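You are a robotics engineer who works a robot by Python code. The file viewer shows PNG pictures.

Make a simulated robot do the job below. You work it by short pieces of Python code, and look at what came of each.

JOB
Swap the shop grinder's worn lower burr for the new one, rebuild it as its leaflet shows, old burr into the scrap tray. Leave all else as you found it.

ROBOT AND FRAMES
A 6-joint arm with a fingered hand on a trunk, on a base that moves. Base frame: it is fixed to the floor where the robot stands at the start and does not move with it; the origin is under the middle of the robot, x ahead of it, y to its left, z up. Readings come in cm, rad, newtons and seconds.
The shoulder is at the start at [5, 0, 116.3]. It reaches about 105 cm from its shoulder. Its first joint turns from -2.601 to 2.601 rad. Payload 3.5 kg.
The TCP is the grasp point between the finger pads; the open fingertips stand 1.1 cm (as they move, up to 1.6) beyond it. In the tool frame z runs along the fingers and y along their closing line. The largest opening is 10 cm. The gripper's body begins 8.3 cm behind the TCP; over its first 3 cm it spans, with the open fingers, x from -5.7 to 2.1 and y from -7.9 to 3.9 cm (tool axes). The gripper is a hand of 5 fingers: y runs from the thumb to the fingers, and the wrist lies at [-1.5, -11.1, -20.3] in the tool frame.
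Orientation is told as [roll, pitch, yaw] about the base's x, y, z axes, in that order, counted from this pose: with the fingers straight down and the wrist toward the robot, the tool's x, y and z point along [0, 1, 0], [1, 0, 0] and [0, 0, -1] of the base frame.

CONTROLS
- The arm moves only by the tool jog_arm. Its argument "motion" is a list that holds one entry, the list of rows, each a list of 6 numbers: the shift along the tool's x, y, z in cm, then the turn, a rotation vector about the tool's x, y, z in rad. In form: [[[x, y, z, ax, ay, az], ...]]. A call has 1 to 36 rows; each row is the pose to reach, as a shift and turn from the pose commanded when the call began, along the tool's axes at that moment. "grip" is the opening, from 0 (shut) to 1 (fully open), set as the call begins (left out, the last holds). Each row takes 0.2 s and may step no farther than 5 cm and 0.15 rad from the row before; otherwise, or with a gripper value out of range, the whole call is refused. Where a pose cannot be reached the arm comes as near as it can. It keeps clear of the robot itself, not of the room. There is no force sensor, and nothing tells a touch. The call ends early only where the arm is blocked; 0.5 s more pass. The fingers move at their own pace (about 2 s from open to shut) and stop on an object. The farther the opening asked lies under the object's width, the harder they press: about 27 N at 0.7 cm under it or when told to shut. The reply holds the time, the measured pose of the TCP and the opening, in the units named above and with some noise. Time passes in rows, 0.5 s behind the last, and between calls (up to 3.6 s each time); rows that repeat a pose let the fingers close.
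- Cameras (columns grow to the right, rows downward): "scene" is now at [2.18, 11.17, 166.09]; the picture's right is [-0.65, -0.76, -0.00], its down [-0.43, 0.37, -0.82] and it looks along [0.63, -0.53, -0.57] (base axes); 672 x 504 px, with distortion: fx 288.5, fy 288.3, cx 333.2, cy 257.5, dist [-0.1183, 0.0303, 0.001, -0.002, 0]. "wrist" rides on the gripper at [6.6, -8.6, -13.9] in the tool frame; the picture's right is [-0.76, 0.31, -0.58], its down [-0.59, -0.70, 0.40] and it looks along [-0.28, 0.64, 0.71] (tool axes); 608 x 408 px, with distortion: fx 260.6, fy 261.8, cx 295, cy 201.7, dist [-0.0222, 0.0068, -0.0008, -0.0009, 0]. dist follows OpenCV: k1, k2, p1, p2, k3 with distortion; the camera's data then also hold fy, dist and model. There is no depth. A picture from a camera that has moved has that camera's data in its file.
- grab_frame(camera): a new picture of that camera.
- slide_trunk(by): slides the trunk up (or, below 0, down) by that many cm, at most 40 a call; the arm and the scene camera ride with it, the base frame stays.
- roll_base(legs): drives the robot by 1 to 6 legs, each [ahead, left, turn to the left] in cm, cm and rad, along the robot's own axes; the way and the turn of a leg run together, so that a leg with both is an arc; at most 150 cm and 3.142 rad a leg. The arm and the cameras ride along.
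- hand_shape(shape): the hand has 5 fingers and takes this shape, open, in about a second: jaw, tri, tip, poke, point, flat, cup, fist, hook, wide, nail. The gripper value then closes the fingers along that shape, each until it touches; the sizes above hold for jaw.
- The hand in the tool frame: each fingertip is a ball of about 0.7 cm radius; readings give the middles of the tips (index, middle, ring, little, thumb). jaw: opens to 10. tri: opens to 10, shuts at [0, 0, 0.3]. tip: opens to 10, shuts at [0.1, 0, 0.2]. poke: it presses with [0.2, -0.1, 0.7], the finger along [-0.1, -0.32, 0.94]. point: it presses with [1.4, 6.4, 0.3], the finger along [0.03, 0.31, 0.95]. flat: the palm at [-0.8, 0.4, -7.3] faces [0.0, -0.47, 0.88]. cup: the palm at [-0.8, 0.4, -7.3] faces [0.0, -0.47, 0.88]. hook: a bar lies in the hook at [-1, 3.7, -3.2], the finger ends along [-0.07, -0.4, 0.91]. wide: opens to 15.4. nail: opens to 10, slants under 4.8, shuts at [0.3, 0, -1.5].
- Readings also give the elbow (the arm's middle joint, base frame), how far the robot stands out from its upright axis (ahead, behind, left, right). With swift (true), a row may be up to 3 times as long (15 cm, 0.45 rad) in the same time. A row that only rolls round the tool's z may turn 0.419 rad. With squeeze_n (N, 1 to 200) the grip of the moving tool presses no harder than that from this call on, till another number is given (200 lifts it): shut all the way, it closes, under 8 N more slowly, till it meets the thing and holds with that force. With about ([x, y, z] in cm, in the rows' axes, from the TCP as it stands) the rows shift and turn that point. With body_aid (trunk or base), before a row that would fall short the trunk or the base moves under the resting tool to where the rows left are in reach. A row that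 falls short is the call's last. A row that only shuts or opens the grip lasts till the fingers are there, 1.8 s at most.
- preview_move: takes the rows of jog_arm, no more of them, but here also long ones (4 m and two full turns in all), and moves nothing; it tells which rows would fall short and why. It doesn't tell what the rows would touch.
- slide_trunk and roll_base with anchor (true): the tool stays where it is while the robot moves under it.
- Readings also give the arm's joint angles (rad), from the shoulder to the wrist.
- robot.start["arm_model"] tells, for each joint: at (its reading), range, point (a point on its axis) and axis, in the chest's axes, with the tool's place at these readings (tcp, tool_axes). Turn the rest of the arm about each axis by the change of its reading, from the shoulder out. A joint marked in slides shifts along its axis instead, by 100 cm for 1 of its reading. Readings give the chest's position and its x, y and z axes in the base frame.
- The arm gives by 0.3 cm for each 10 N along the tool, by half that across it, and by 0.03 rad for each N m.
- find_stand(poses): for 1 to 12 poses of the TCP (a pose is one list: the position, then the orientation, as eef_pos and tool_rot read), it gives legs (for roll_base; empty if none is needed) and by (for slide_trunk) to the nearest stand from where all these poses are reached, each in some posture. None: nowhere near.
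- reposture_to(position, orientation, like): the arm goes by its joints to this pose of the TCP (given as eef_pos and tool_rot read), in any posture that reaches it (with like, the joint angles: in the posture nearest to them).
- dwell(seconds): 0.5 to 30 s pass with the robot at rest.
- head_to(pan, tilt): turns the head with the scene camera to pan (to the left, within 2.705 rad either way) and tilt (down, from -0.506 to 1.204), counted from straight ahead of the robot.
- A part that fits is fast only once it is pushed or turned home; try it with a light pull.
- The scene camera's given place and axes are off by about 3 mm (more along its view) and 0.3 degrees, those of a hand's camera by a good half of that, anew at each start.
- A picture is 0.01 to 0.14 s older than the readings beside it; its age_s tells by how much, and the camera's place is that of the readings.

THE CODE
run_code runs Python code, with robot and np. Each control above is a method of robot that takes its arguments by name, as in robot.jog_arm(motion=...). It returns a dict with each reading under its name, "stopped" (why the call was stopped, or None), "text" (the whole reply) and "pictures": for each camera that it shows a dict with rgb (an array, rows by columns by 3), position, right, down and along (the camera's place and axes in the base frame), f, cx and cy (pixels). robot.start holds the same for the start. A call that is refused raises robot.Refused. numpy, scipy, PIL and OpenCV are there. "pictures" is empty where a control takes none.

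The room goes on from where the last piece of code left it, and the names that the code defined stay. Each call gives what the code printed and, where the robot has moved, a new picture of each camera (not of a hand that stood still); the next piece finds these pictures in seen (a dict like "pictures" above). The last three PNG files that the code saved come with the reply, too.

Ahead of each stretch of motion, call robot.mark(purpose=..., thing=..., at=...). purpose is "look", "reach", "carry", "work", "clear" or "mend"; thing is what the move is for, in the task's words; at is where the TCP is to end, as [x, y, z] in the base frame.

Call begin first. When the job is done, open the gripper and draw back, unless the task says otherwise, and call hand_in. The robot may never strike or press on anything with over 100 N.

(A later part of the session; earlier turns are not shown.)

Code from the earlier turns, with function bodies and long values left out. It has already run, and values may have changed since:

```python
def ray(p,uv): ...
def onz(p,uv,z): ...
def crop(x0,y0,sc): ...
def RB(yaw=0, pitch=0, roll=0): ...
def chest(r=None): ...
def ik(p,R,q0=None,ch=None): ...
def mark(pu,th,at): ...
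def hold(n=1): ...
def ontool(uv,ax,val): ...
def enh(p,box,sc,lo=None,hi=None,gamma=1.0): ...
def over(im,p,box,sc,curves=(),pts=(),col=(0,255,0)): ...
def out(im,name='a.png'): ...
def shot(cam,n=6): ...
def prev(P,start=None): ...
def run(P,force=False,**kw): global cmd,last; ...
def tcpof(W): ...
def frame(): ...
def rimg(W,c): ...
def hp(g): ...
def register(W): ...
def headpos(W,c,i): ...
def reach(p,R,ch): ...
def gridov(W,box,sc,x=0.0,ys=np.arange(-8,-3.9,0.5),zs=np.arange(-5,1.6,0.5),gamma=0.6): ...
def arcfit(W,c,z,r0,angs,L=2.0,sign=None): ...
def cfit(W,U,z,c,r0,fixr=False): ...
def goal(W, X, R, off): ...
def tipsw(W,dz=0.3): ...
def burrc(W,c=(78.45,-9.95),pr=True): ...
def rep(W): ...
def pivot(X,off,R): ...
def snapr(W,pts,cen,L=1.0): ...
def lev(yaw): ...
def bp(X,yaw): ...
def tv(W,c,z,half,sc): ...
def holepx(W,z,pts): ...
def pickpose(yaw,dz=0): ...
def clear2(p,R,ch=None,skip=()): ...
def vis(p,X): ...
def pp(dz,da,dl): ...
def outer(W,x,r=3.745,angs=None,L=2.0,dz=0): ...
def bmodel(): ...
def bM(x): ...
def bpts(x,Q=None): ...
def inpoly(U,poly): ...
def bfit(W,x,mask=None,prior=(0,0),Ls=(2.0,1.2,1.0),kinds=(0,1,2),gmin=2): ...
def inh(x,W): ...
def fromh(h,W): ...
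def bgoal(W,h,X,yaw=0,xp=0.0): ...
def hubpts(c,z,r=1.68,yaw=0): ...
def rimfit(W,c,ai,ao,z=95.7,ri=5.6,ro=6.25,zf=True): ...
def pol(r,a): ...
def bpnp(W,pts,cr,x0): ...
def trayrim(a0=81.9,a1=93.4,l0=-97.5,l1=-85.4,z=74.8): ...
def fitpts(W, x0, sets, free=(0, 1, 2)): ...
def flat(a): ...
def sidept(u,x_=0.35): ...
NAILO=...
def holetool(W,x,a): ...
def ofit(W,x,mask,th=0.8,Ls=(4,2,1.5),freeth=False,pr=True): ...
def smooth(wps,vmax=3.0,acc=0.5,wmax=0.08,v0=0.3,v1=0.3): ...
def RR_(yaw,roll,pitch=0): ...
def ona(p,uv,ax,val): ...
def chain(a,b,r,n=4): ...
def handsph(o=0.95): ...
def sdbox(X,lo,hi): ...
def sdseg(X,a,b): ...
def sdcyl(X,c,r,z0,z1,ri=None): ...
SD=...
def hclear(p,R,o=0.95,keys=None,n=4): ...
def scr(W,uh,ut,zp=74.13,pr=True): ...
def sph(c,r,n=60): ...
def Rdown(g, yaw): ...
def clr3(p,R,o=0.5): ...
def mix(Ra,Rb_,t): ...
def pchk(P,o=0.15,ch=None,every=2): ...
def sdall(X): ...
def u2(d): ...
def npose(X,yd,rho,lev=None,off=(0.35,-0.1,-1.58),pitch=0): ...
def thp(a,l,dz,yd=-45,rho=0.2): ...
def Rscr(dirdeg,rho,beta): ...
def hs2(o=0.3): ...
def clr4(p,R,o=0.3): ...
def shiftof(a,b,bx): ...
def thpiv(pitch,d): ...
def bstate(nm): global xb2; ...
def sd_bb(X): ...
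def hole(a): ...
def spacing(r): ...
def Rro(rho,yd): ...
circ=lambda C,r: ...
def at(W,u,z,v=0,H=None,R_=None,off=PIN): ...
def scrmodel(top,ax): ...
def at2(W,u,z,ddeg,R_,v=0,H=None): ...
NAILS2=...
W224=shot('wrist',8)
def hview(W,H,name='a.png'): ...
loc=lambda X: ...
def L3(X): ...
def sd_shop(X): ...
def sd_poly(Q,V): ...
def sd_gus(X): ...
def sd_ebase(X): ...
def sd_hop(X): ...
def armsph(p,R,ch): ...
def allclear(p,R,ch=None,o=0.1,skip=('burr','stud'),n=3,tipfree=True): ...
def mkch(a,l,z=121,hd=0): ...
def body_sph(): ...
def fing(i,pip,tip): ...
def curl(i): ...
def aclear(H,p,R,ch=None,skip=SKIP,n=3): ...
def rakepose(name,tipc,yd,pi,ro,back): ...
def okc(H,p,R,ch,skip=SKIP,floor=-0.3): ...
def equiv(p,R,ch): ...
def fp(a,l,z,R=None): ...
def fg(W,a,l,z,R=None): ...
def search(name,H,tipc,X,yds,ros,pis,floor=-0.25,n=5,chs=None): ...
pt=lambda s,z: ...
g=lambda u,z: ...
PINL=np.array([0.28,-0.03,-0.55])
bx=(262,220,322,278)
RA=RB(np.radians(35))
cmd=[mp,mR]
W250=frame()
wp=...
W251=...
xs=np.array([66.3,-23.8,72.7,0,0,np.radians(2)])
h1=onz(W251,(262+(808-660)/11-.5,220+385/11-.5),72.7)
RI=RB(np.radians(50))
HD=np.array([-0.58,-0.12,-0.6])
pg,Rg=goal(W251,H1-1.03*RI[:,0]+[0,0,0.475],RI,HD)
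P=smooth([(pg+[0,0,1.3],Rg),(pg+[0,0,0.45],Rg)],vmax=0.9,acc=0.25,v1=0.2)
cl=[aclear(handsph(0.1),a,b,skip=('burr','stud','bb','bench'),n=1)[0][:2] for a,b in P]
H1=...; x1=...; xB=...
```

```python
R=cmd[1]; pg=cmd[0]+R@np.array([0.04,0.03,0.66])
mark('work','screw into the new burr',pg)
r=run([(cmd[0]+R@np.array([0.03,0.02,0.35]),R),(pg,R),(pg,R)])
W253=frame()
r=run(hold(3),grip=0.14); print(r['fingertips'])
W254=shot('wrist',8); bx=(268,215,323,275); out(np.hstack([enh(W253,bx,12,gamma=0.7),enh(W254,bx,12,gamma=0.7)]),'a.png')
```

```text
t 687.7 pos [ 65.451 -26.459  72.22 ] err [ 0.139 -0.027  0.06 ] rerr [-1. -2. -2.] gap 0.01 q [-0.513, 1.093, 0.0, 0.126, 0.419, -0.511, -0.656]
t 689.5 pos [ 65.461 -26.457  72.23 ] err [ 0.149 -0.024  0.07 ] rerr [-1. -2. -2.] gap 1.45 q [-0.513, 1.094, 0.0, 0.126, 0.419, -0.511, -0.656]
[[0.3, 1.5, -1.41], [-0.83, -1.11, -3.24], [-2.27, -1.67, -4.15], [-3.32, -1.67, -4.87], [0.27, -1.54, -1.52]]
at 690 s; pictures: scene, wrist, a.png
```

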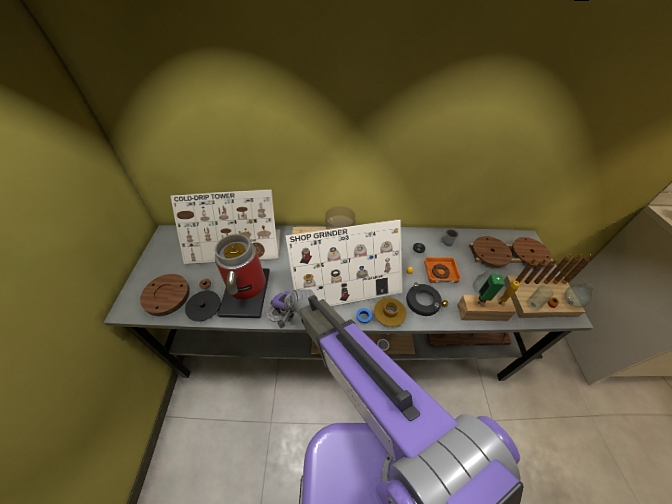

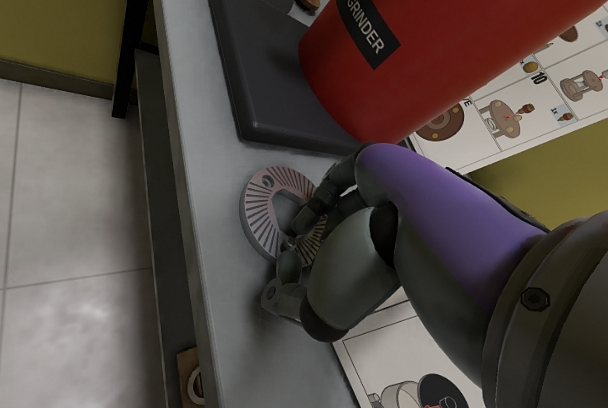

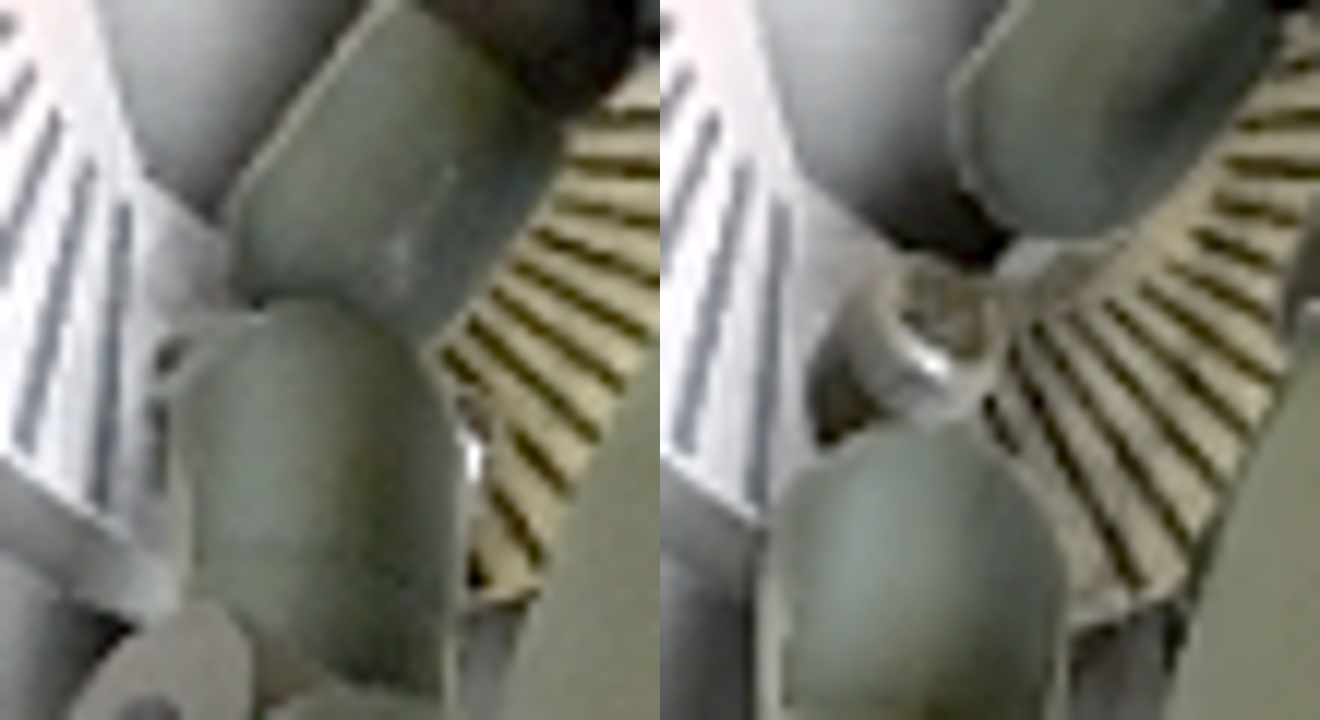

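```python
p0=cmd[0].copy(); mark('clear','screw in the new burr',(63.5,-30,77))
P=smooth([(p0+[0,0,1.5],R),(np.array([64.6,-28.3,75.5]),RB(0.7)),(np.array([64.0,-30.5,77.2]),RB(0.5))],vmax=1.6,acc=0.4)
cl=[aclear(handsph(0.8),a,b,skip=('burr','stud','bb','bench'),n=1)[0][:2] for a,b in P]; print(cl)
if min(c_[0] for c_ in cl)>0.7:
    r=run(P); W255=shot('wrist',10)
    x1=bfit(W255,x1,mask=[np.array(NAILO)],prior=(30,3),Ls=(3,2,1.2,1.0)); xB=x1.copy(); xB[3:5]=0
    hview(W255,hole(-120),'a.png'); hview(W255,hole(0),'b.png')
```

```text
[(1.7, 'shop'), (1.9, 'shop'), (1.8, 'shop'), (1.0, 'shop'), (0.9, 'shop'), (1.7, 'shop'), (1.9, 'shop'), (2.3, 'shop'), (2.5, 'shop')]
t 691.6 pos [ 63.962 -30.551  77.31 ] err [-0.038 -0.051  0.11 ] rerr [-1. -0. -1.] gap 1.45 q [-0.534, 1.14, 0.0, 0.063, -0.061, -0.494, 0.091]
bfit [ 66.152 -23.97   72.535] tilt [ 0.2 -0.3] yaw 2.1 n 125 rms 0.34
[218 195 258 233]
[238 155 278 193]
at 692 s; pictures: scene, wrist, a.png, b.png
```

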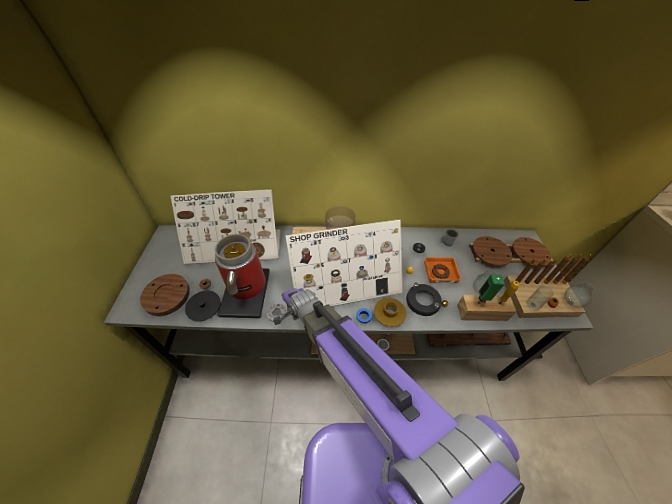

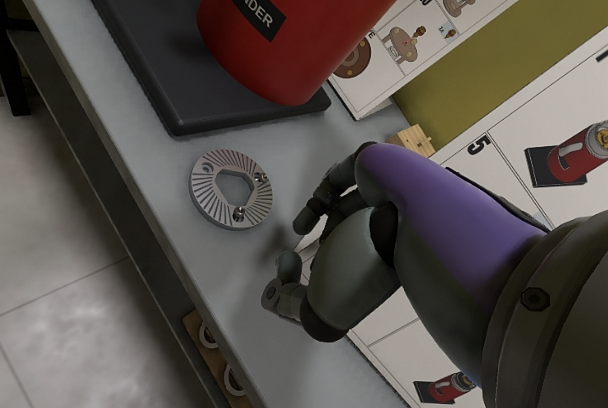

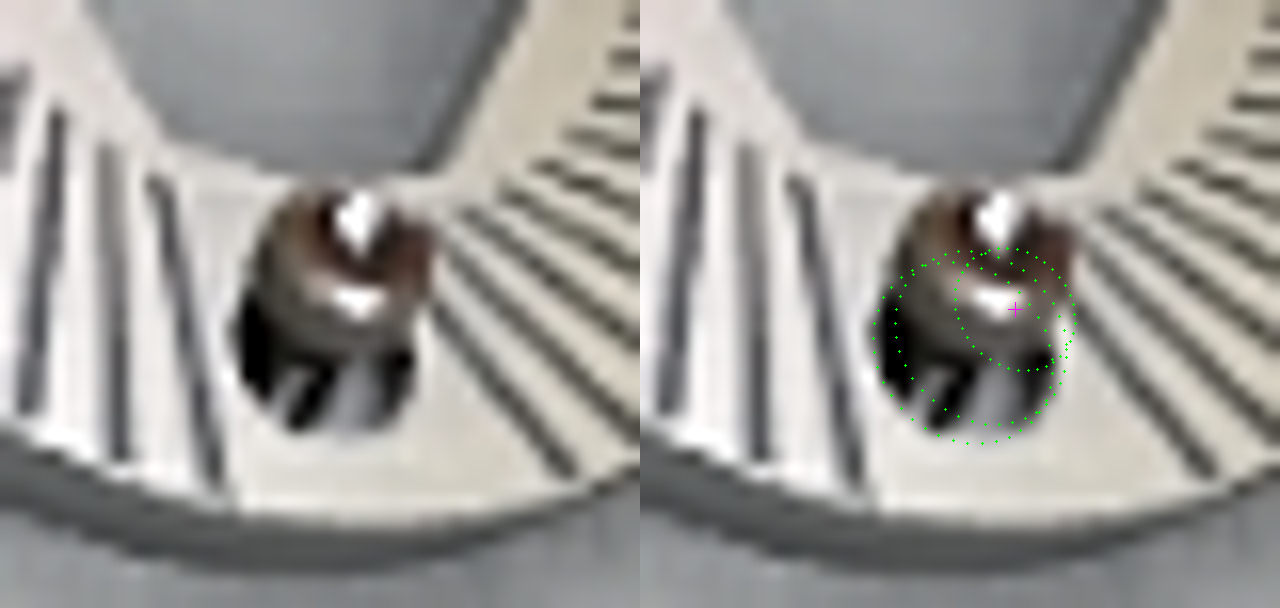

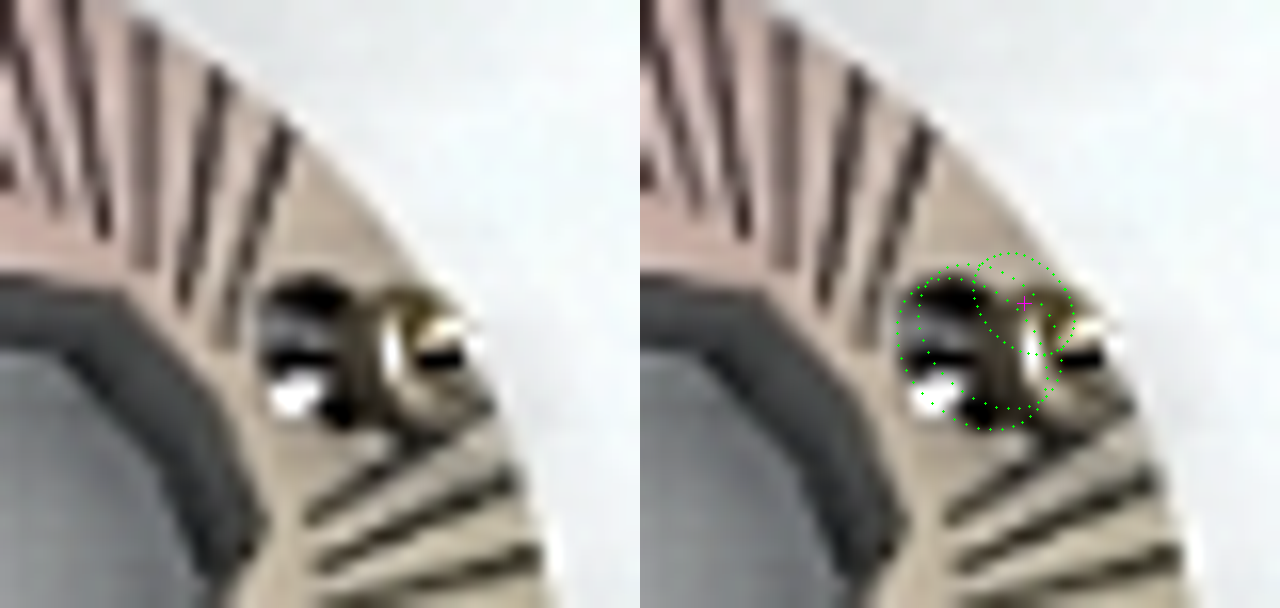

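```python
def rel_ray(W,x,uv,deg):
    o,d=ray(W,uv); return o-bpts(np.r_[x[:3],0,0,x[5]],np.array([pol(2.81,deg)]))[0],d
def tri2(rs):
    A=sum(np.eye(3)-np.outer(d,d)/(d@d) for o,d in rs); b=sum((np.eye(3)-np.outer(d,d)/(d@d))@o for o,d in rs); X=np.linalg.solve(A,b)
    return X,[round(float(np.linalg.norm(np.cross(X-o,d))/np.linalg.norm(d)),2) for o,d in rs]
x224=bfit(W224,np.array([66.389,-23.876,72.657,0,0,0.035]),mask=[NAILS2],prior=(30,3))
print('A',tri2([rel_ray(W224,x224,crop(248,224,16)(462,305),0),rel_ray(W255,x1,crop(238,155,16)(440,343),0)]))
for z in (0.6,0.7,0.8):
    X=onz(W255,crop(218,195,16)(362,232),xB[2]+z)-hole(-120); print('B',X.round(2))
```

```text
bfit [ 66.39  -23.878  72.653] tilt [0.3 0.4] yaw 2.0 n 82 rms 0.37
A (array([ 0.193, -0.335,  0.628]), [0.01, 0.01])
B [0.18 0.39 0.6 ]
B [0.11 0.37 0.7 ]
B [0.04 0.36 0.8 ]
at 692 s; pictures: none, as the robot has not moved
```

```python
SD['block']=lambda X:sdbox(X,(63.5,-112,70),(72,-92.5,78.9))
SD['ball0']=lambda X:np.linalg.norm(X-[70.6,-88.6,73.1],axis=1)-1.15
RC_=RB(np.radians(-72)); pC=np.array([84.0,-91.3,76.2])
wp=[(np.array([64.6,-43,78.3]),RB(0.35)),(np.array([66.3,-58,79.5]),RB(0.2)),(np.array([70,-73,81]),RB(-0.1)),(np.array([76.5,-85,80.8]),RB(-0.6)),(np.array([82,-90.5,78.8]),RB(-1.1)),(pC,RC_)]
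P=smooth(wp,vmax=4.2,acc=0.7,wmax=0.14)
cl=[aclear(handsph(0.8),a,b,skip=('burr','stud'),n=1)[0][:2] for a,b in P]; print(len(P),cl,[round(reach(a,b,chest())) for a,b in P[::3]])
print(prev(P)[0])
if min(c_[0] for c_ in cl)>1.2:
    mark('reach','screw in the old burr',(84.6,-91,72.6))
    r=run(P); W256=shot('wrist',8); out(enh(W256,(230,195,330,295),10,gamma=0.7),'a.png')
```

```text
24 [(2.6, 'shop'), (2.1, 'shop'), (2.1, 'shop'), (2.6, 'shop'), (3.1, 'shop'), (3.8, 'shop'), (4.4, 'shop'), (4.9, 'shop'), (5.4, 'shop'), (5.1, 'carrier'), (4.5, 'carrier'), (4.9, 'carrier'), (5.9, 'carrier'), (5.0, 'post1'), (4.9, 'post1'), (5.6, 'post2'), (6.3, 'post2'), (6.4, 'collar'), (5.8, 'tray'), (5.2, 'tray'), (4.5, 'tray'), (3.4, 'tray'), (2.6, 'tray'), (2.1, 'tray')] [54, 51, 48, 48, 51, 58, 65, 71]
False
Traceback (most recent call last):
  File "code432", line 10, in <module>
    r=run(P); W256=shot('wrist',8); out(enh(W256,(230,195,330,295),10,gamma=0.7),'a.png')
  File "code47", line 12, in run
    if bad: raise Exception(f'row {j} {p} q {q} bad {bad}')
            ^^^^^^^^^^^^^^^^^^^^^^^^^^^^^^^^^^^^^^^^^^^^^^^
Exception: row 7 [ 65.552 -52.724  79.063] q [-0.122  1.111  0.    -0.002  0.162 -0.473 -0.24 ] bad [3]
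at 692 s; pictures: scene, wrist
```

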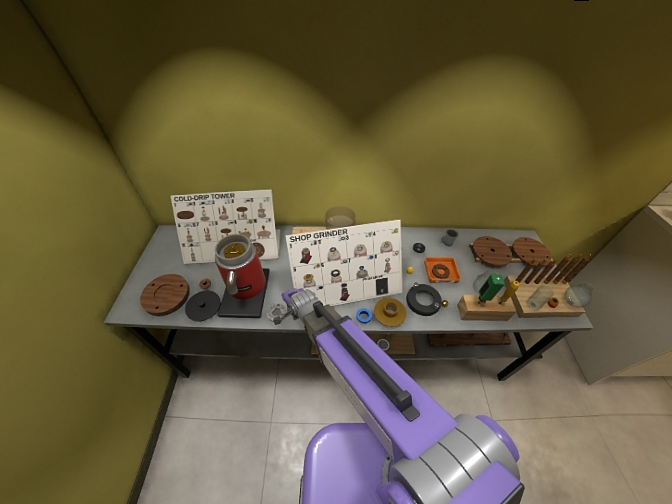

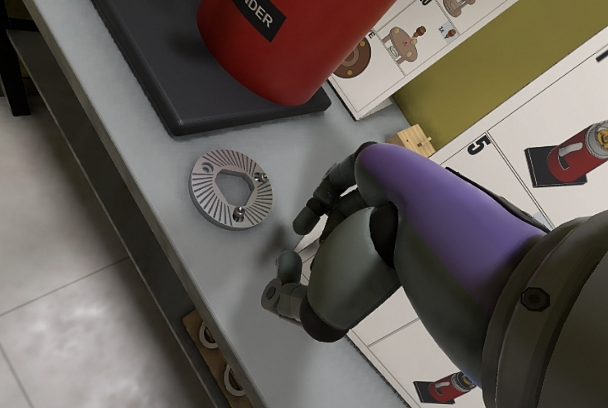

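```python
wp=[(np.array([65.5,-43,78.3]),RB(0.4)),(np.array([68.5,-58,79.3]),RB(0.3)),(np.array([72,-73,81]),RB(0.0)),(np.array([77.5,-85,80.8]),RB(-0.55)),(np.array([82,-90.5,78.8]),RB(-1.1)),(pC,RC_)]
P=smooth(wp,vmax=4.2,acc=0.7,wmax=0.14)
cl=[aclear(handsph(0.8),a,b,skip=('burr','stud'),n=1)[0][:2] for a,b in P]; print(len(P),min(cl),min(reach(a,b,chest()) for a,b in P))
if min(c_[0] for c_ in cl)>1.2:
    r=run(P); W256=shot('wrist',8); out(enh(W256,(230,195,330,295),10,gamma=0.7),'a.png')
```

```text
25 (1.9, 'shop') 49.69260069059112
t 697.7 pos [ 83.907 -91.402  76.15 ] err [-0.093 -0.102 -0.05 ] rerr [-3.  1. -0.] gap 1.45 q [0.279, 1.237, 0.0, 0.248, -0.663, -0.96, 1.302]
at 698 s; pictures: scene, wrist, a.png
```

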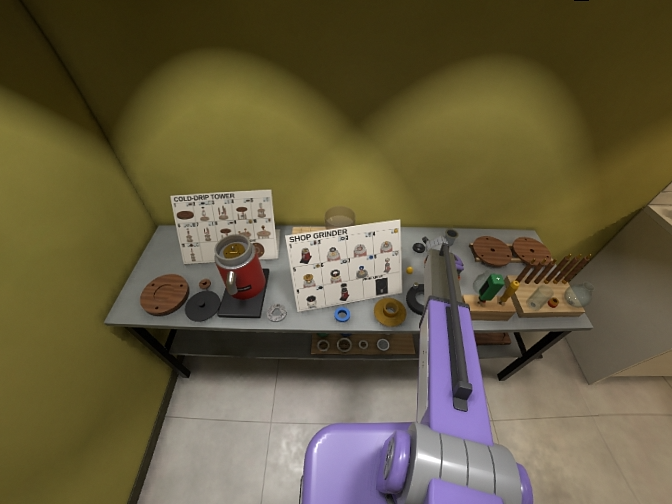

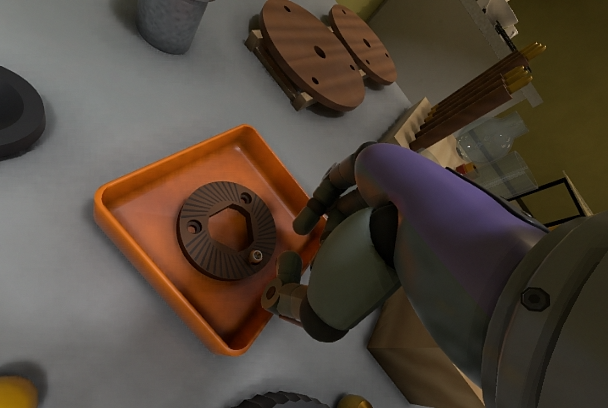

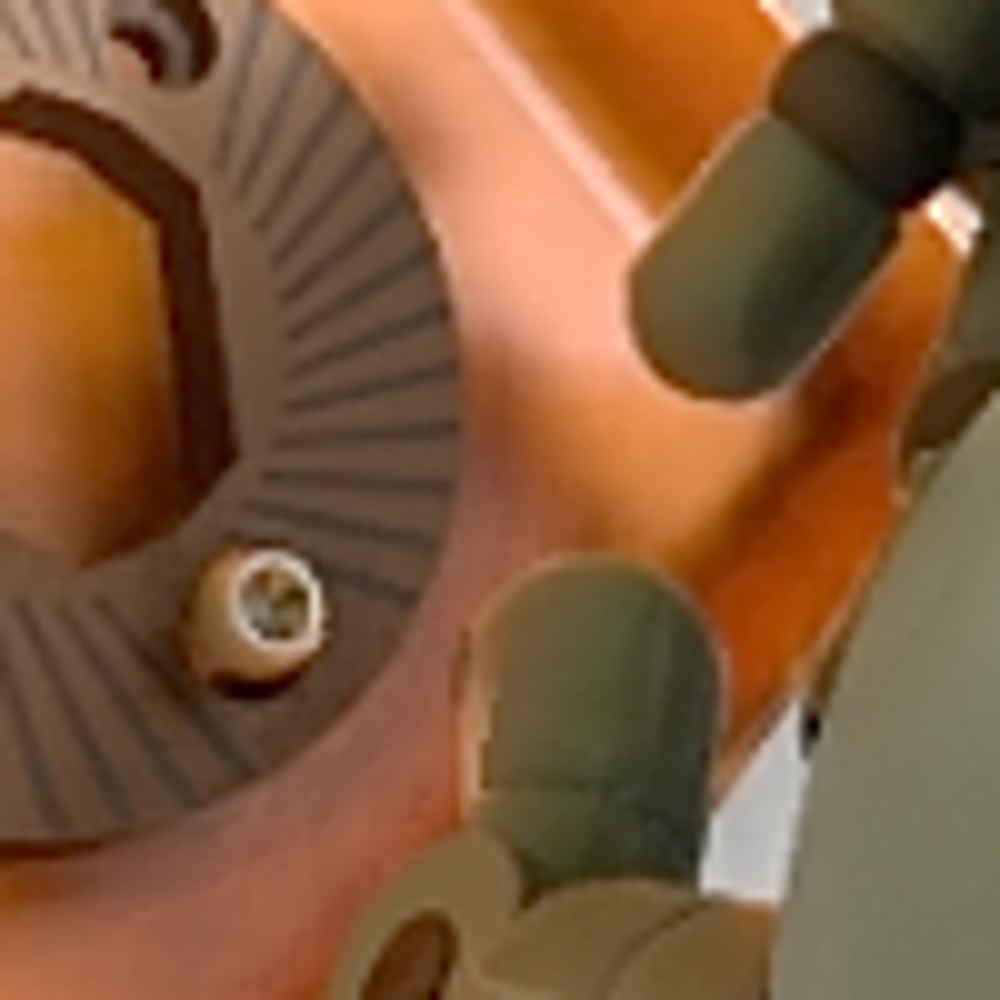

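```python
hc=onz(W256,crop(230,195,10)(276,602),73.7); print(hc)
xo=np.array([hc[0]+2.8,hc[1]-0.19,73.07,0,0,np.radians(176)])
xo=bfit(W256,xo,mask=[np.array(NAILO),np.array([(246,246),(246,268),(266,268),(266,246)])],prior=(30,1),Ls=(3,2,1.2,1.0))
HC=bpts(xo,np.array([pol(2.81,0)]))[0]; print(HC,onz(W256,crop(230,195,10)(276,602),xo[2]+0.63))
print('tray',[onz(W256,u,74.8).round(1) for u in ((96,197),(247,125),(235,352))],'block',[onz(W256,u,78.85).round(1) for u in ((404,287),)],onz(W256,(366,346),72.05),'ball',onz(W256,(352,404),73.1))
def sd_tray(X):
    lo=np.array([81.9,-97.5])+TOFF; hi=np.array([93.4,-85.2])+TOFF
    q=np.maximum(lo-X[:,:2],X[:,:2]-hi); d2=np.abs(np.where((q>0).any(1),np.linalg.norm(np.maximum(q,0),axis=1),q.max(1)))-0.3
    return np.hypot(np.maximum(d2,0),np.maximum(X[:,2]-74.85,0))
TOFF=xo[:2]-[87.63,-91.14]; print(TOFF); SD['tray']=sd_tray
for yd in (-60,-72,-85):
    R=RB(np.radians(yd)); p=HC-R@[0.38,-0.03,-0.55]; print(yd,okc(handsph(0.8),p,R,chest()))
    for X in ((77.8,-93.5),(78,-91.5)):
        p=np.r_[X,72.05]-R@[0.28,0,-0.55]; print('   ',X,okc(handsph(0.8),p,R,chest(),floor=-0.5))
```

```text
[ 84.879 -90.907  73.7  ]
bfit [ 87.538 -91.18   73.121] tilt [-0.2 -0.6] yaw 174.4 n 113 rms 0.35
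[ 84.741 -90.906  73.09 ] [ 84.888 -90.876  73.751]
tray [array([ 93.1, -85.1,  74.8]), array([ 93.4, -97.3,  74.8]), array([ 82.1, -85.3,  74.8])] block [array([ 76.3, -95.5,  78.8])] [ 71.622 -94.544  72.05 ] ball [ 71.817 -89.407  73.1  ]
[-0.092 -0.04 ]
-60 [(-0.7, 'tray', [-0.0, -4.0, -2.0]), (3.9, 'collar', [0.0, -5.0, -6.0]), (6.8, 'shop', [7.0, -9.0, -15.0])]
    (77.8, -93.5) [(-0.1, 'tray', [1.0, 5.0, -4.0]), (1.1, 'block', [-3.0, -2.0, -5.0]), (1.5, 'collar', [0.0, -5.0, -6.0])]
    (78, -91.5) [(-0.3, 'tray', [1.0, 5.0, -4.0]), (0.1, 'collar', [0.0, -4.0, -4.0]), (1.3, 'block', [-3.0, -2.0, -5.0])]
-72 [(-0.0, 'tray', [-0.0, -4.0, -2.0]), (4.4, 'collar', [0.0, -5.0, -6.0]), (7.2, 'block', [-4.0, -1.0, -10.0])]
    (77.8, -93.5) [(0.9, 'tray', [1.0, 5.0, -4.0]), (1.0, 'block', [-4.0, 2.0, -5.0]), (1.4, 'collar', [0.0, -5.0, -6.0])]
    (78, -91.5) [(0.2, 'collar', [0.0, -4.0, -4.0]), (0.6, 'tray', [1.0, 5.0, -4.0]), (1.2, 'block', [-4.0, 2.0, -5.0])]
-85 [(0.2, 'tray', [0.0, -4.0, -3.0]), (5.0, 'collar', [0.0, -5.0, -6.0]), (5.7, 'shop', [-2.0, -11.0, -20.0])]
    (77.8, -93.5) [(0.3, 'block', [-4.0, 2.0, -5.0]), (1.6, 'collar', [0.0, -5.0, -6.0]), (1.7, 'drv', [-4.0, 2.0, -9.0])]
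    (78, -91.5) [(0.5, 'block', [-4.0, 2.0, -5.0]), (0.5, 'collar', [0.0, -4.0, -4.0]), (1.7, 'tray', [1.0, 5.0, -4.0])]
at 698 s; pictures: none, as the robot has not moved
```

```python
RC_=RB(np.radians(-85),0.08); HCt=np.array([84.88,-90.88,xo[2]]); OFFC=np.array([0.42,-0.03,-0.55])
pg,Rg=goal(W256,HCt,RC_,OFFC); print(okc(handsph(0.75),pg,Rg,chest()))
P=smooth([(pg+[0,0,2.2],Rg),(pg+[0,0,1.0],Rg)],vmax=1.0,acc=0.25)
r=run(P); W257=shot('wrist',8); out(enh(W257,(262,220,317,275),16,gamma=0.7),'a.png')
xo=bfit(W257,xo,mask=[np.array(NAILO),np.array([(270,232),(270,262),(300,262),(300,232)])],prior=(30,1),Ls=(3,2,1.2,1.0))
```

```text
[(0.4, 'tray', [0.0, -4.0, -3.0]), (5.3, 'collar', [0.0, -5.0, -6.0]), (7.1, 'block', [-4.0, 2.0, -9.0])]
t 699.4 pos [ 84.399 -90.703  73.4  ] err [-0.032  0.072 -0.022] rerr [-3. -0.  4.] gap 1.45 q [0.274, 1.225, 0.0, 0.283, -0.604, -1.091, 1.47]
bfit [ 87.553 -91.117  73.052] tilt [ 0.1 -0. ] yaw 174.2 n 100 rms 0.38
at 699 s; pictures: scene, wrist, a.png
```

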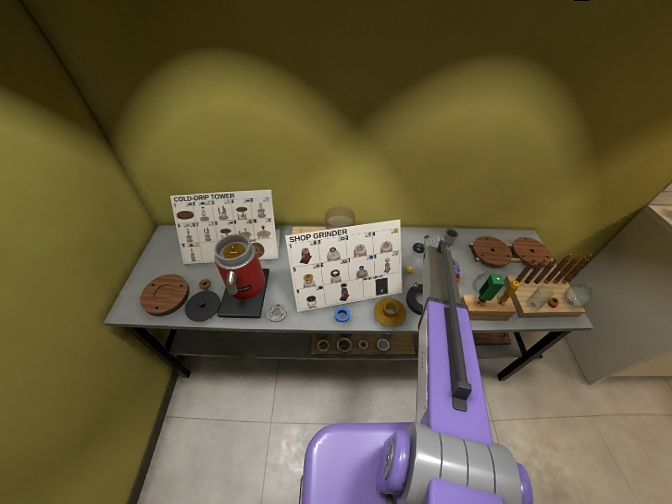

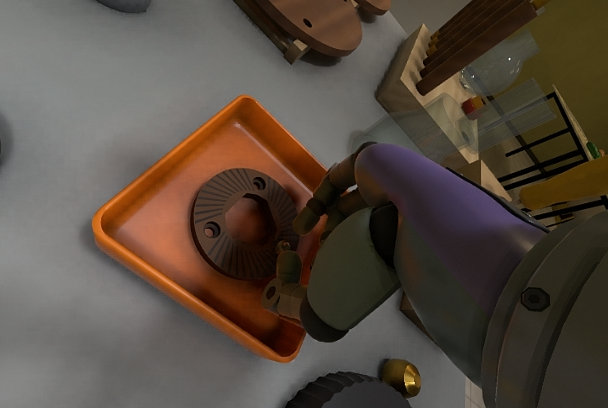

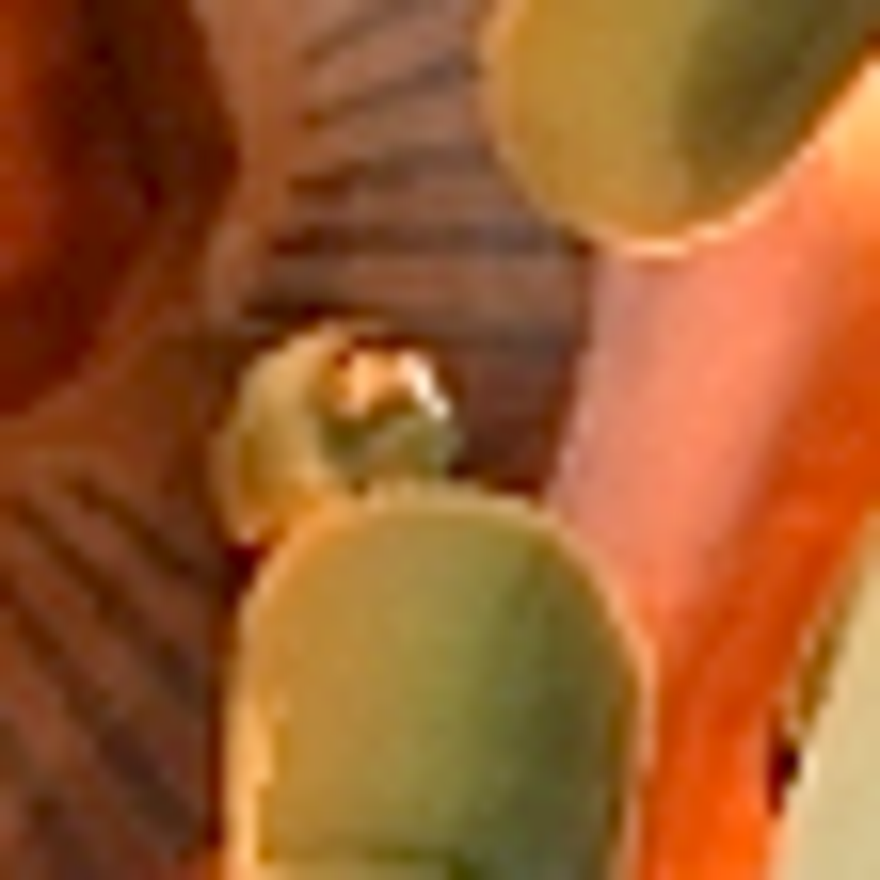

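```python
hc=onz(W257,crop(262,220,16)(380,410),xo[2]+0.63); pt_,Rt=tcpof(W257); print(hc,Rt.T@(hc-pt_))
pg,Rg=goal(W257,np.r_[hc[:2],xo[2]],RC_,np.array([0.4,-0.03,-0.58]))
r=run([(pg+[0,0,0.5],Rg),(pg+[0,0,0.1],Rg),(pg,Rg)]); W258=frame()
r=run(hold(4),grip=0,squeeze_n=5); print(r['fingertips'],spacing(r)); W259=frame()
r=run([(pg+[0,0,z],Rg) for z in (0.5,1.1,1.5)]); print(r['fingertips'],spacing(r)); W260=frame()
bx=(268,220,318,270); out(np.hstack([enh(W,bx,9,gamma=0.7) for W in (W258,W259,W260)]),'a.png')
```

```text
[ 84.929 -90.871  73.682] [ 0.467 -0.019 -0.192]
t 700.2 pos [ 84.511 -90.587  72.66 ] err [0.016 0.162 0.255] rerr [-3. -1. -3.] gap 1.48 q [0.271, 1.216, 0.0, 0.286, -0.609, -1.089, 1.485]
t 702.0 pos [ 84.502 -90.558  72.66 ] err [0.007 0.191 0.255] rerr [-1. -3. -1.] gap 0.21 q [0.271, 1.216, 0.0, 0.286, -0.607, -1.089, 1.484]
[[0.52, 0.72, -1.62], [-0.75, -1.57, -4.3], [-2.34, -1.89, -5.02], [-3.07, -1.78, -5.98], [0.31, -0.88, -1.54]] 1.6157041808449963
t 703.0 pos [ 84.516 -90.606  73.98 ] err [0.021 0.143 0.075] rerr [-1. -1. -1.] gap 0.09 q [0.271, 1.232, 0.0, 0.281, -0.604, -1.103, 1.473]
[[0.51, 0.73, -1.56], [-0.81, -1.62, -4.73], [-2.36, -1.8, -5.31], [-3.17, -1.76, -6.01], [0.32, -0.98, -1.62]] 1.7215690517664402
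at 703 s; pictures: scene, wrist, a.png
```

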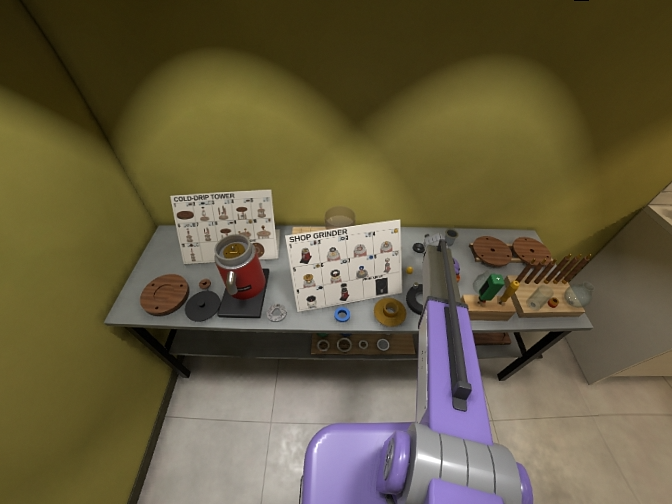

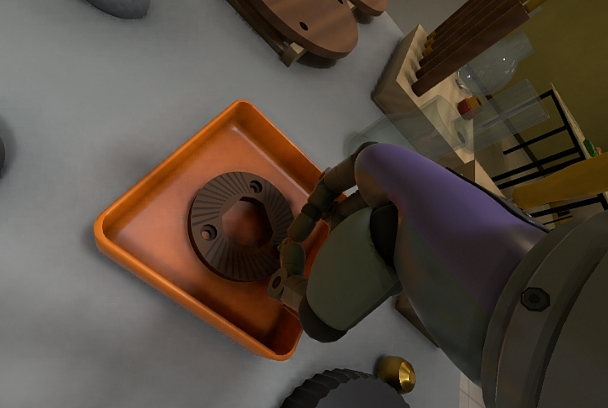

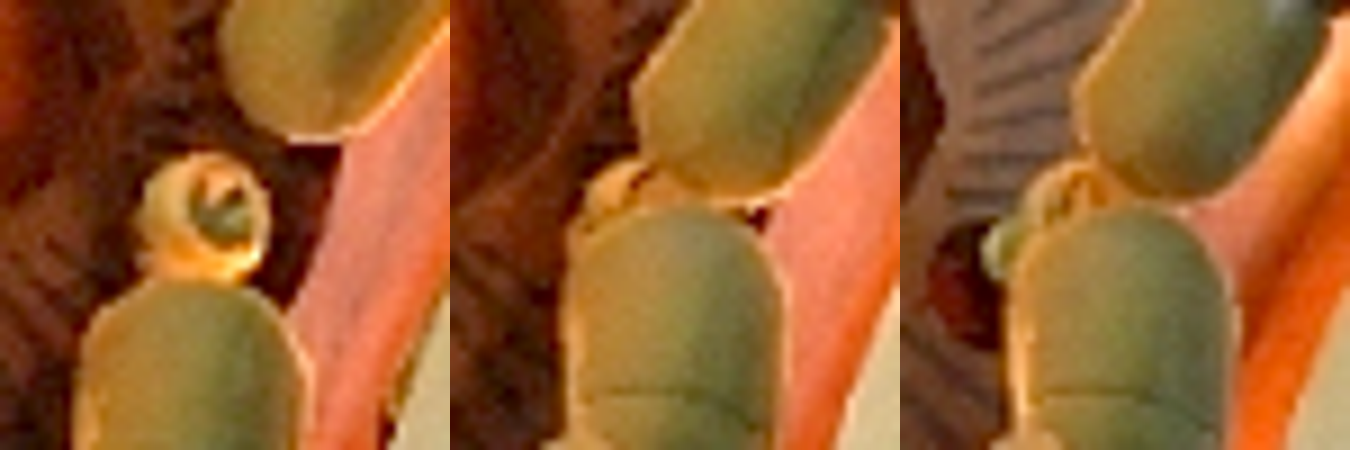

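```python
RD=RB(np.radians(-76)); XD=np.array([77.9,-93.3,72.05])
pd,Rd=goal(W260,XD+[0,0,1.05],RD,np.array([0.28,0,-0.55]))
p0=cmd[0].copy()
P=smooth([(np.array([83.6,-91.0,75.7]),cmd[1]),(np.array([80.5,-92.4,75.7]),mix(cmd[1],Rd,0.6)),(pd+[0.3,0,1.7],Rd),(pd,Rd)],vmax=1.5,acc=0.3,v1=0.25)
cl=[okc(handsph(0.2),a,b,chest())[0][:2] for a,b in P]; print(cl,[round(float(sd_tray((a+b@[0.6,0,0.5])[None])[0]),1) for a,b in P])
if min(c_[0] for c_ in cl)>0.7:
    mark('carry','screw from the old burr',pd)
    r=run(P); print(r['fingertips'],spacing(r)); W261=frame(); out(np.hstack([enh(W,bx,12,gamma=0.7) for W in (W260,W261)]),'a.png')
```

```text
[(1.8, 'tray'), (2.0, 'tray'), (2.2, 'tray'), (1.7, 'tray'), (1.6, 'tray'), (1.7, 'tray'), (2.0, 'tray'), (1.3, 'block'), (1.0, 'block'), (1.0, 'block'), (0.9, 'block')] [2.9, 2.7, 2.2, 1.1, 0.4, 1.0, 2.1, 2.9, 3.1, 3.2, 3.2]
t 705.5 pos [ 77.685 -93.422  72.49 ] err [ 0.008 -0.051  0.067] rerr [-1. -0.  1.] gap 0.06 q [0.33, 1.162, 0.0, 0.216, -0.698, -0.908, 1.372]
[[0.51, 0.73, -1.56], [-0.81, -1.62, -4.73], [-2.36, -1.8, -5.31], [-3.17, -1.76, -6.01], [0.29, -0.92, -1.65]] 1.6670332930088707
at 706 s; pictures: scene, wrist, a.png
```

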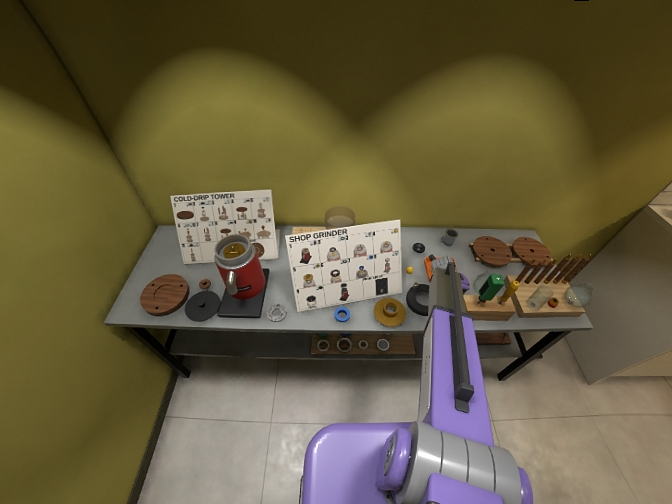

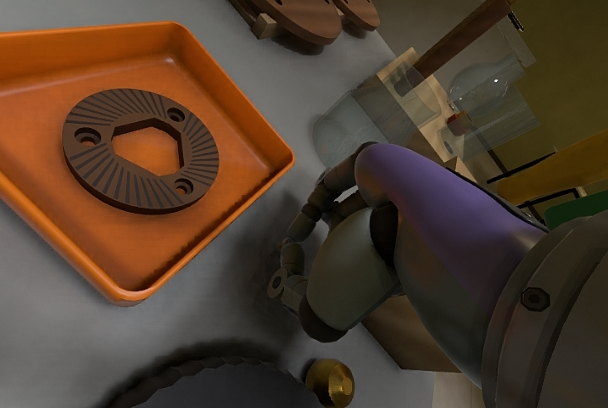

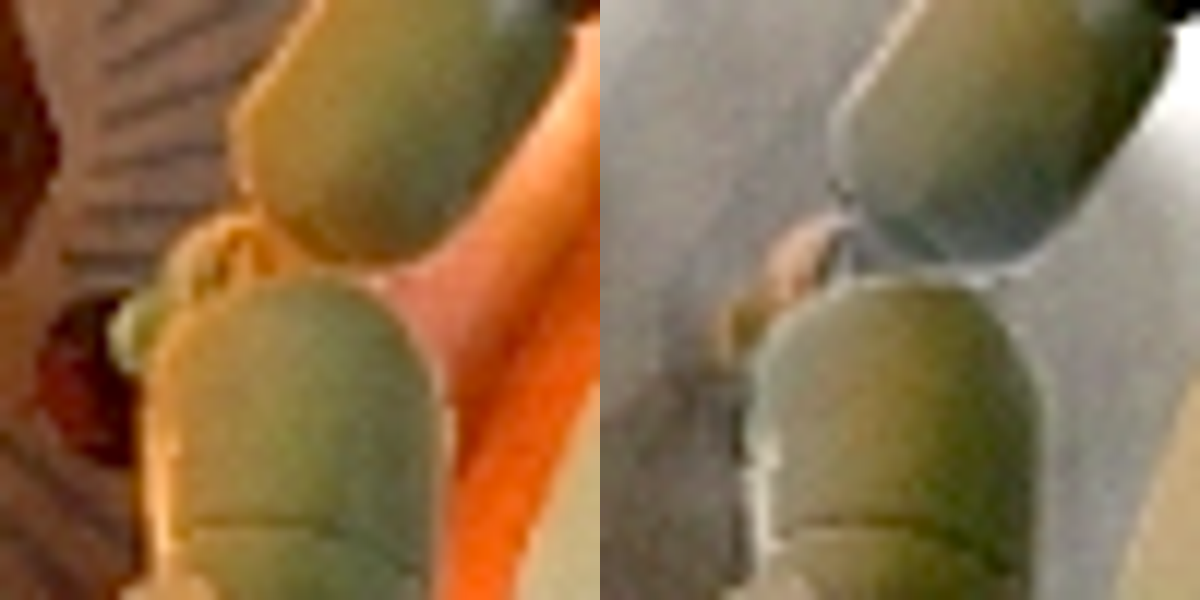

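```python
SD['block']=lambda X:sdbox(X,(63.5,-112,70),(71.8,-94.2,78.9))
p0=cmd[0].copy(); R=cmd[1]
P=[(p0+R@np.array(d),R) for d in ((0.3,0,-0.1),(0.45,0,0.0),(0.4,0,0.18),(0.15,0,0.26),(-0.1,0,0.4),(-0.35,0,0.62),(-0.5,0,0.85),(-0.5,0,0.92))]
print([okc(handsph(0.2),a,b,chest(),floor=-0.5)[0][:2] for a,b in P])
r=run(P); print(r['fingertips'],spacing(r)); W262=frame()
r=run(hold(2),grip=0.14); W263=shot('wrist',8)
bx=(265,215,320,270); out(np.hstack([enh(W,bx,12,gamma=0.7) for W in (W262,W263)]),'a.png')
```

```text
[(1.2, 'tray'), (1.0, 'tray'), (0.9, 'tray'), (1.1, 'tray'), (1.0, 'block'), (0.8, 'block'), (0.7, 'block'), (0.7, 'block')]
t 707.6 pos [ 77.179 -93.51   71.43 ] err [-0.015 -0.015 -0.073] rerr [ 1. -2.  1.] gap 0.0 q [0.335, 1.148, 0.0, 0.215, -0.705, -0.892, 1.379]
[[0.44, 0.51, -1.69], [-0.79, -1.46, -4.5], [-2.3, -1.93, -5.19], [-3.17, -1.76, -6.01], [0.29, -0.6, -1.58]] 1.1254776763667949
t 709.0 pos [ 77.232 -93.515  71.45 ] err [ 0.039 -0.02  -0.053] rerr [1. 0. 1.] gap 1.4 q [0.335, 1.148, 0.0, 0.216, -0.705, -0.894, 1.379]
at 709 s; pictures: scene, wrist, a.png
```

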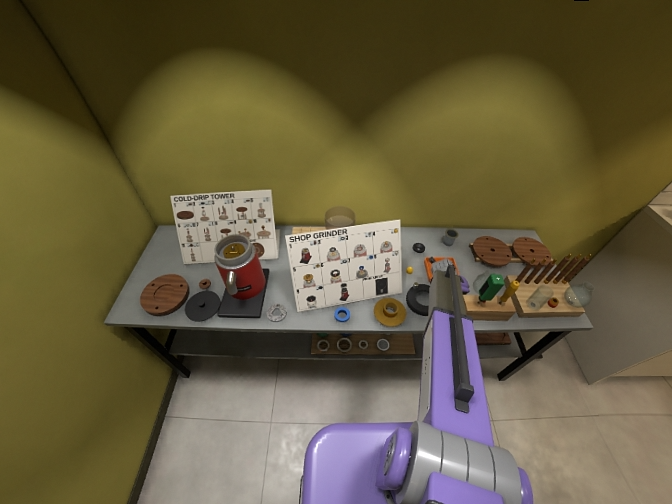

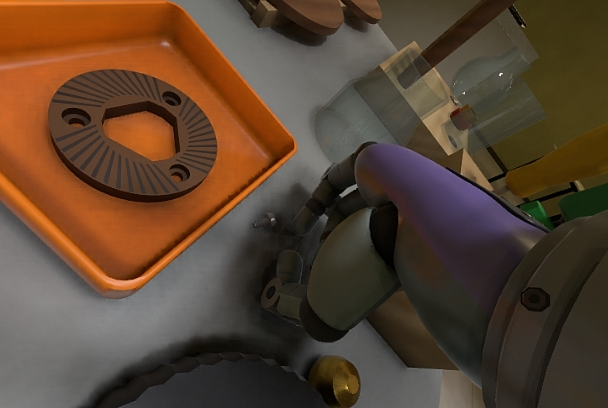

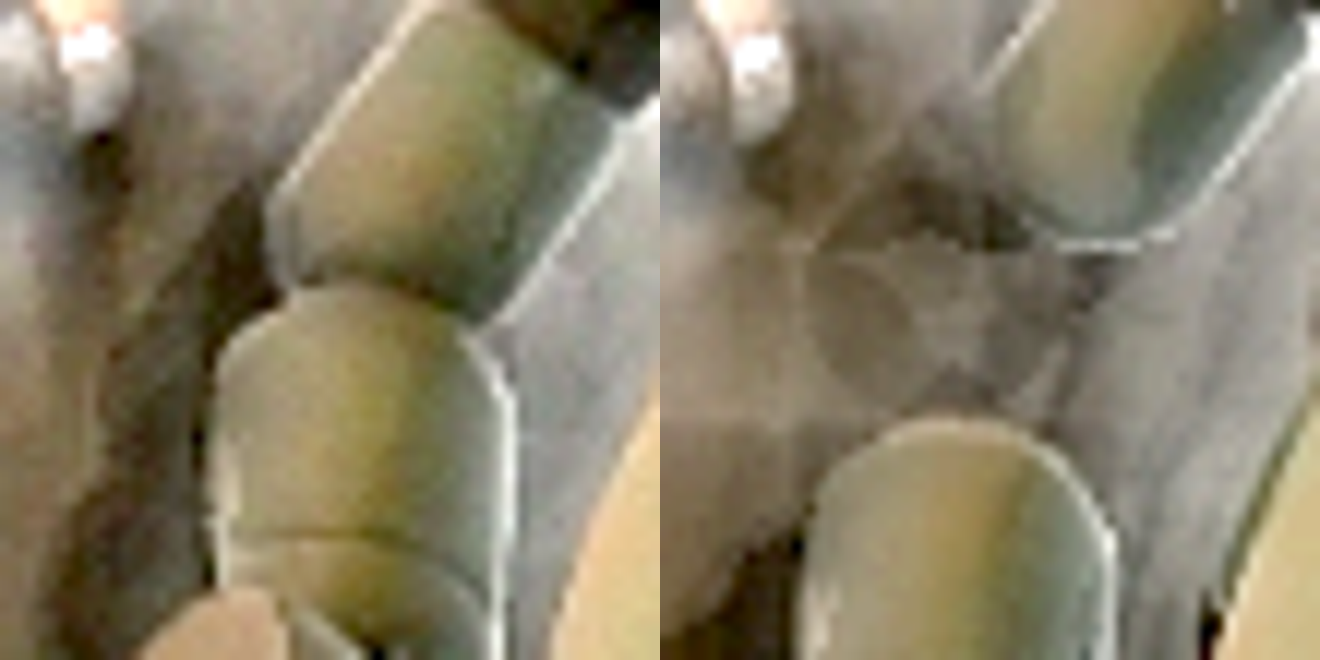

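```python
out(enh(W263,(245,205,285,237),24,gamma=0.8),'a.png')
print('tray base',[onz(W263,u,72.1).round(2) for u in ((297,153),(140,289))],[onz(W263,u,74.8).round(2) for u in ((296,143),(135,282))],'block',onz(W263,(408,368),72.05),onz(W263,(366,318),72.05),'ball',onz(W263,(334,380),73.1),'collar',onz(W263,(250,352),74.7))
```

```text
tray base [array([  81.73, -100.45,   72.1 ]), array([ 81.64, -85.99,  72.1 ])] [array([ 82.21, -97.67,  74.8 ]), array([ 81.88, -85.53,  74.8 ])] block [ 64.506 -94.184  72.05 ] [ 69.648 -94.381  72.05 ] ball [ 71.17  -89.037  73.1  ] collar [ 76.798 -86.61   74.7  ]
at 709 s; pictures: a.png
```

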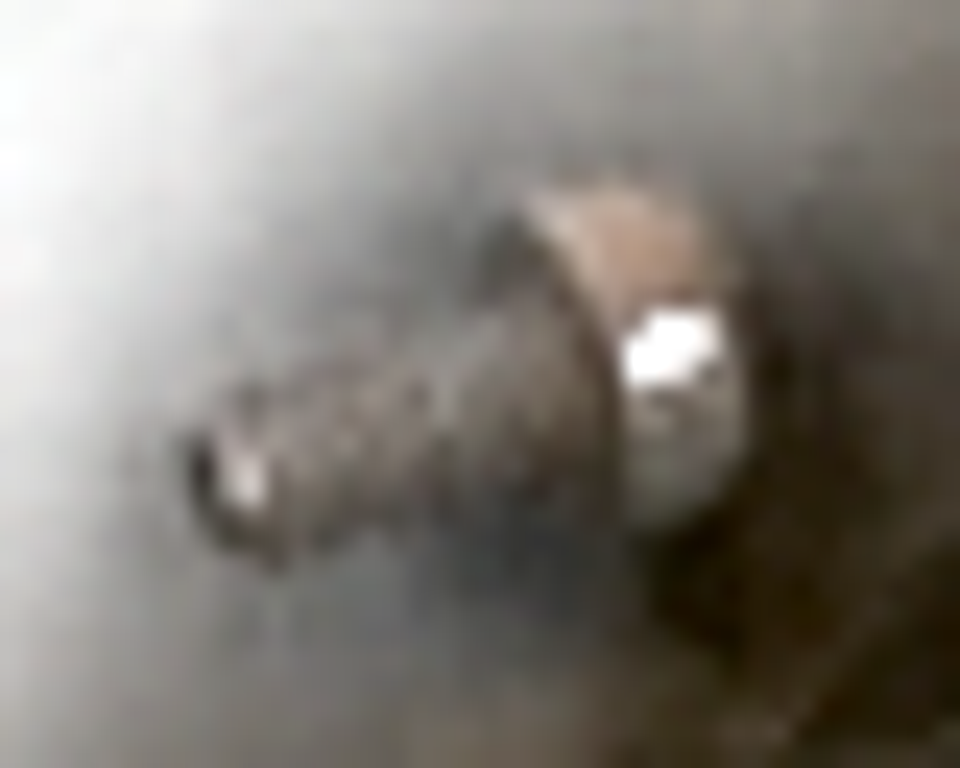

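```python
SD['block']=lambda X:sdbox(X,(64.3,-112,70),(71.8,-94.2,78.9))
c=crop(245,205,24); HB_,TB_=scr(W263,c(620,360),c(240,480),zp=72.08)
dB=np.degrees(np.arctan2(*(TB_-HB_)[1::-1]))%360; APX=HB_[:2]+1.9*u2(dB)[:2]; print(dB,APX)
for d in range(-30,110,15):
    R=RB(np.radians(d-90)); PS=APX-1.15*u2(d)[:2]; p=np.r_[PS,72.05]-R@PINL
    print(d,PS.round(2),okc(handsph(0.6),p,R,chest(),floor=-0.5)[:2],ik(p,R)[1])
```

```text
head [ 79.619 -93.564  72.5  ] tip [ 80.088 -92.574  72.28 ] len 1.12 dir 65.0 | tool [ 2.314  0.574 -0.681] [ 3.013 -0.269 -0.459]
64.68423681261818 [ 80.432 -91.846]
-30 [ 79.44 -91.27] [(-1.0, 'tray', [0.0, -4.0, -3.0]), (1.8, 'collar', [-3.0, -2.0, -5.0])] []
-15 [ 79.32 -91.55] [(-0.0, 'tray', [1.0, -4.0, -2.0]), (1.6, 'block', [-4.0, 2.0, -9.0])] []
0 [ 79.28 -91.85] [(0.8, 'tray', [1.0, 5.0, -4.0]), (1.5, 'collar', [0.0, -5.0, -6.0])] []
15 [ 79.32 -92.14] [(-0.4, 'tray', [1.0, 5.0, -4.0]), (1.2, 'collar', [0.0, -5.0, -6.0])] []
30 [ 79.44 -92.42] [(-0.8, 'tray', [1.0, 4.0, -3.0]), (1.3, 'collar', [0.0, -5.0, -6.0])] []
45 [ 79.62 -92.66] [(-0.8, 'tray', [0.0, 3.0, -3.0]), (1.7, 'collar', [0.0, -5.0, -6.0])] []
60 [ 79.86 -92.84] [(-0.7, 'tray', [0.0, 2.0, -2.0]), (2.3, 'block', [-4.0, -6.0, -11.0])] []
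75 [ 80.13 -92.96] [(-0.7, 'tray', [0.0, 2.0, -2.0]), (-0.6, 'drv', [-2.0, -11.0, -20.0])] []
90 [ 80.43 -93.  ] [(-3.4, 'drv', [-2.0, -11.0, -20.0]), (-0.7, 'tray', [0.0, 1.0, -2.0])] []
105 [ 80.73 -92.96] [(-5.0, 'drv', [-2.0, -11.0, -20.0]), (-0.7, 'tray', [0.0, 1.0, -2.0])] []
at 709 s; pictures: none, as the robot has not moved
```

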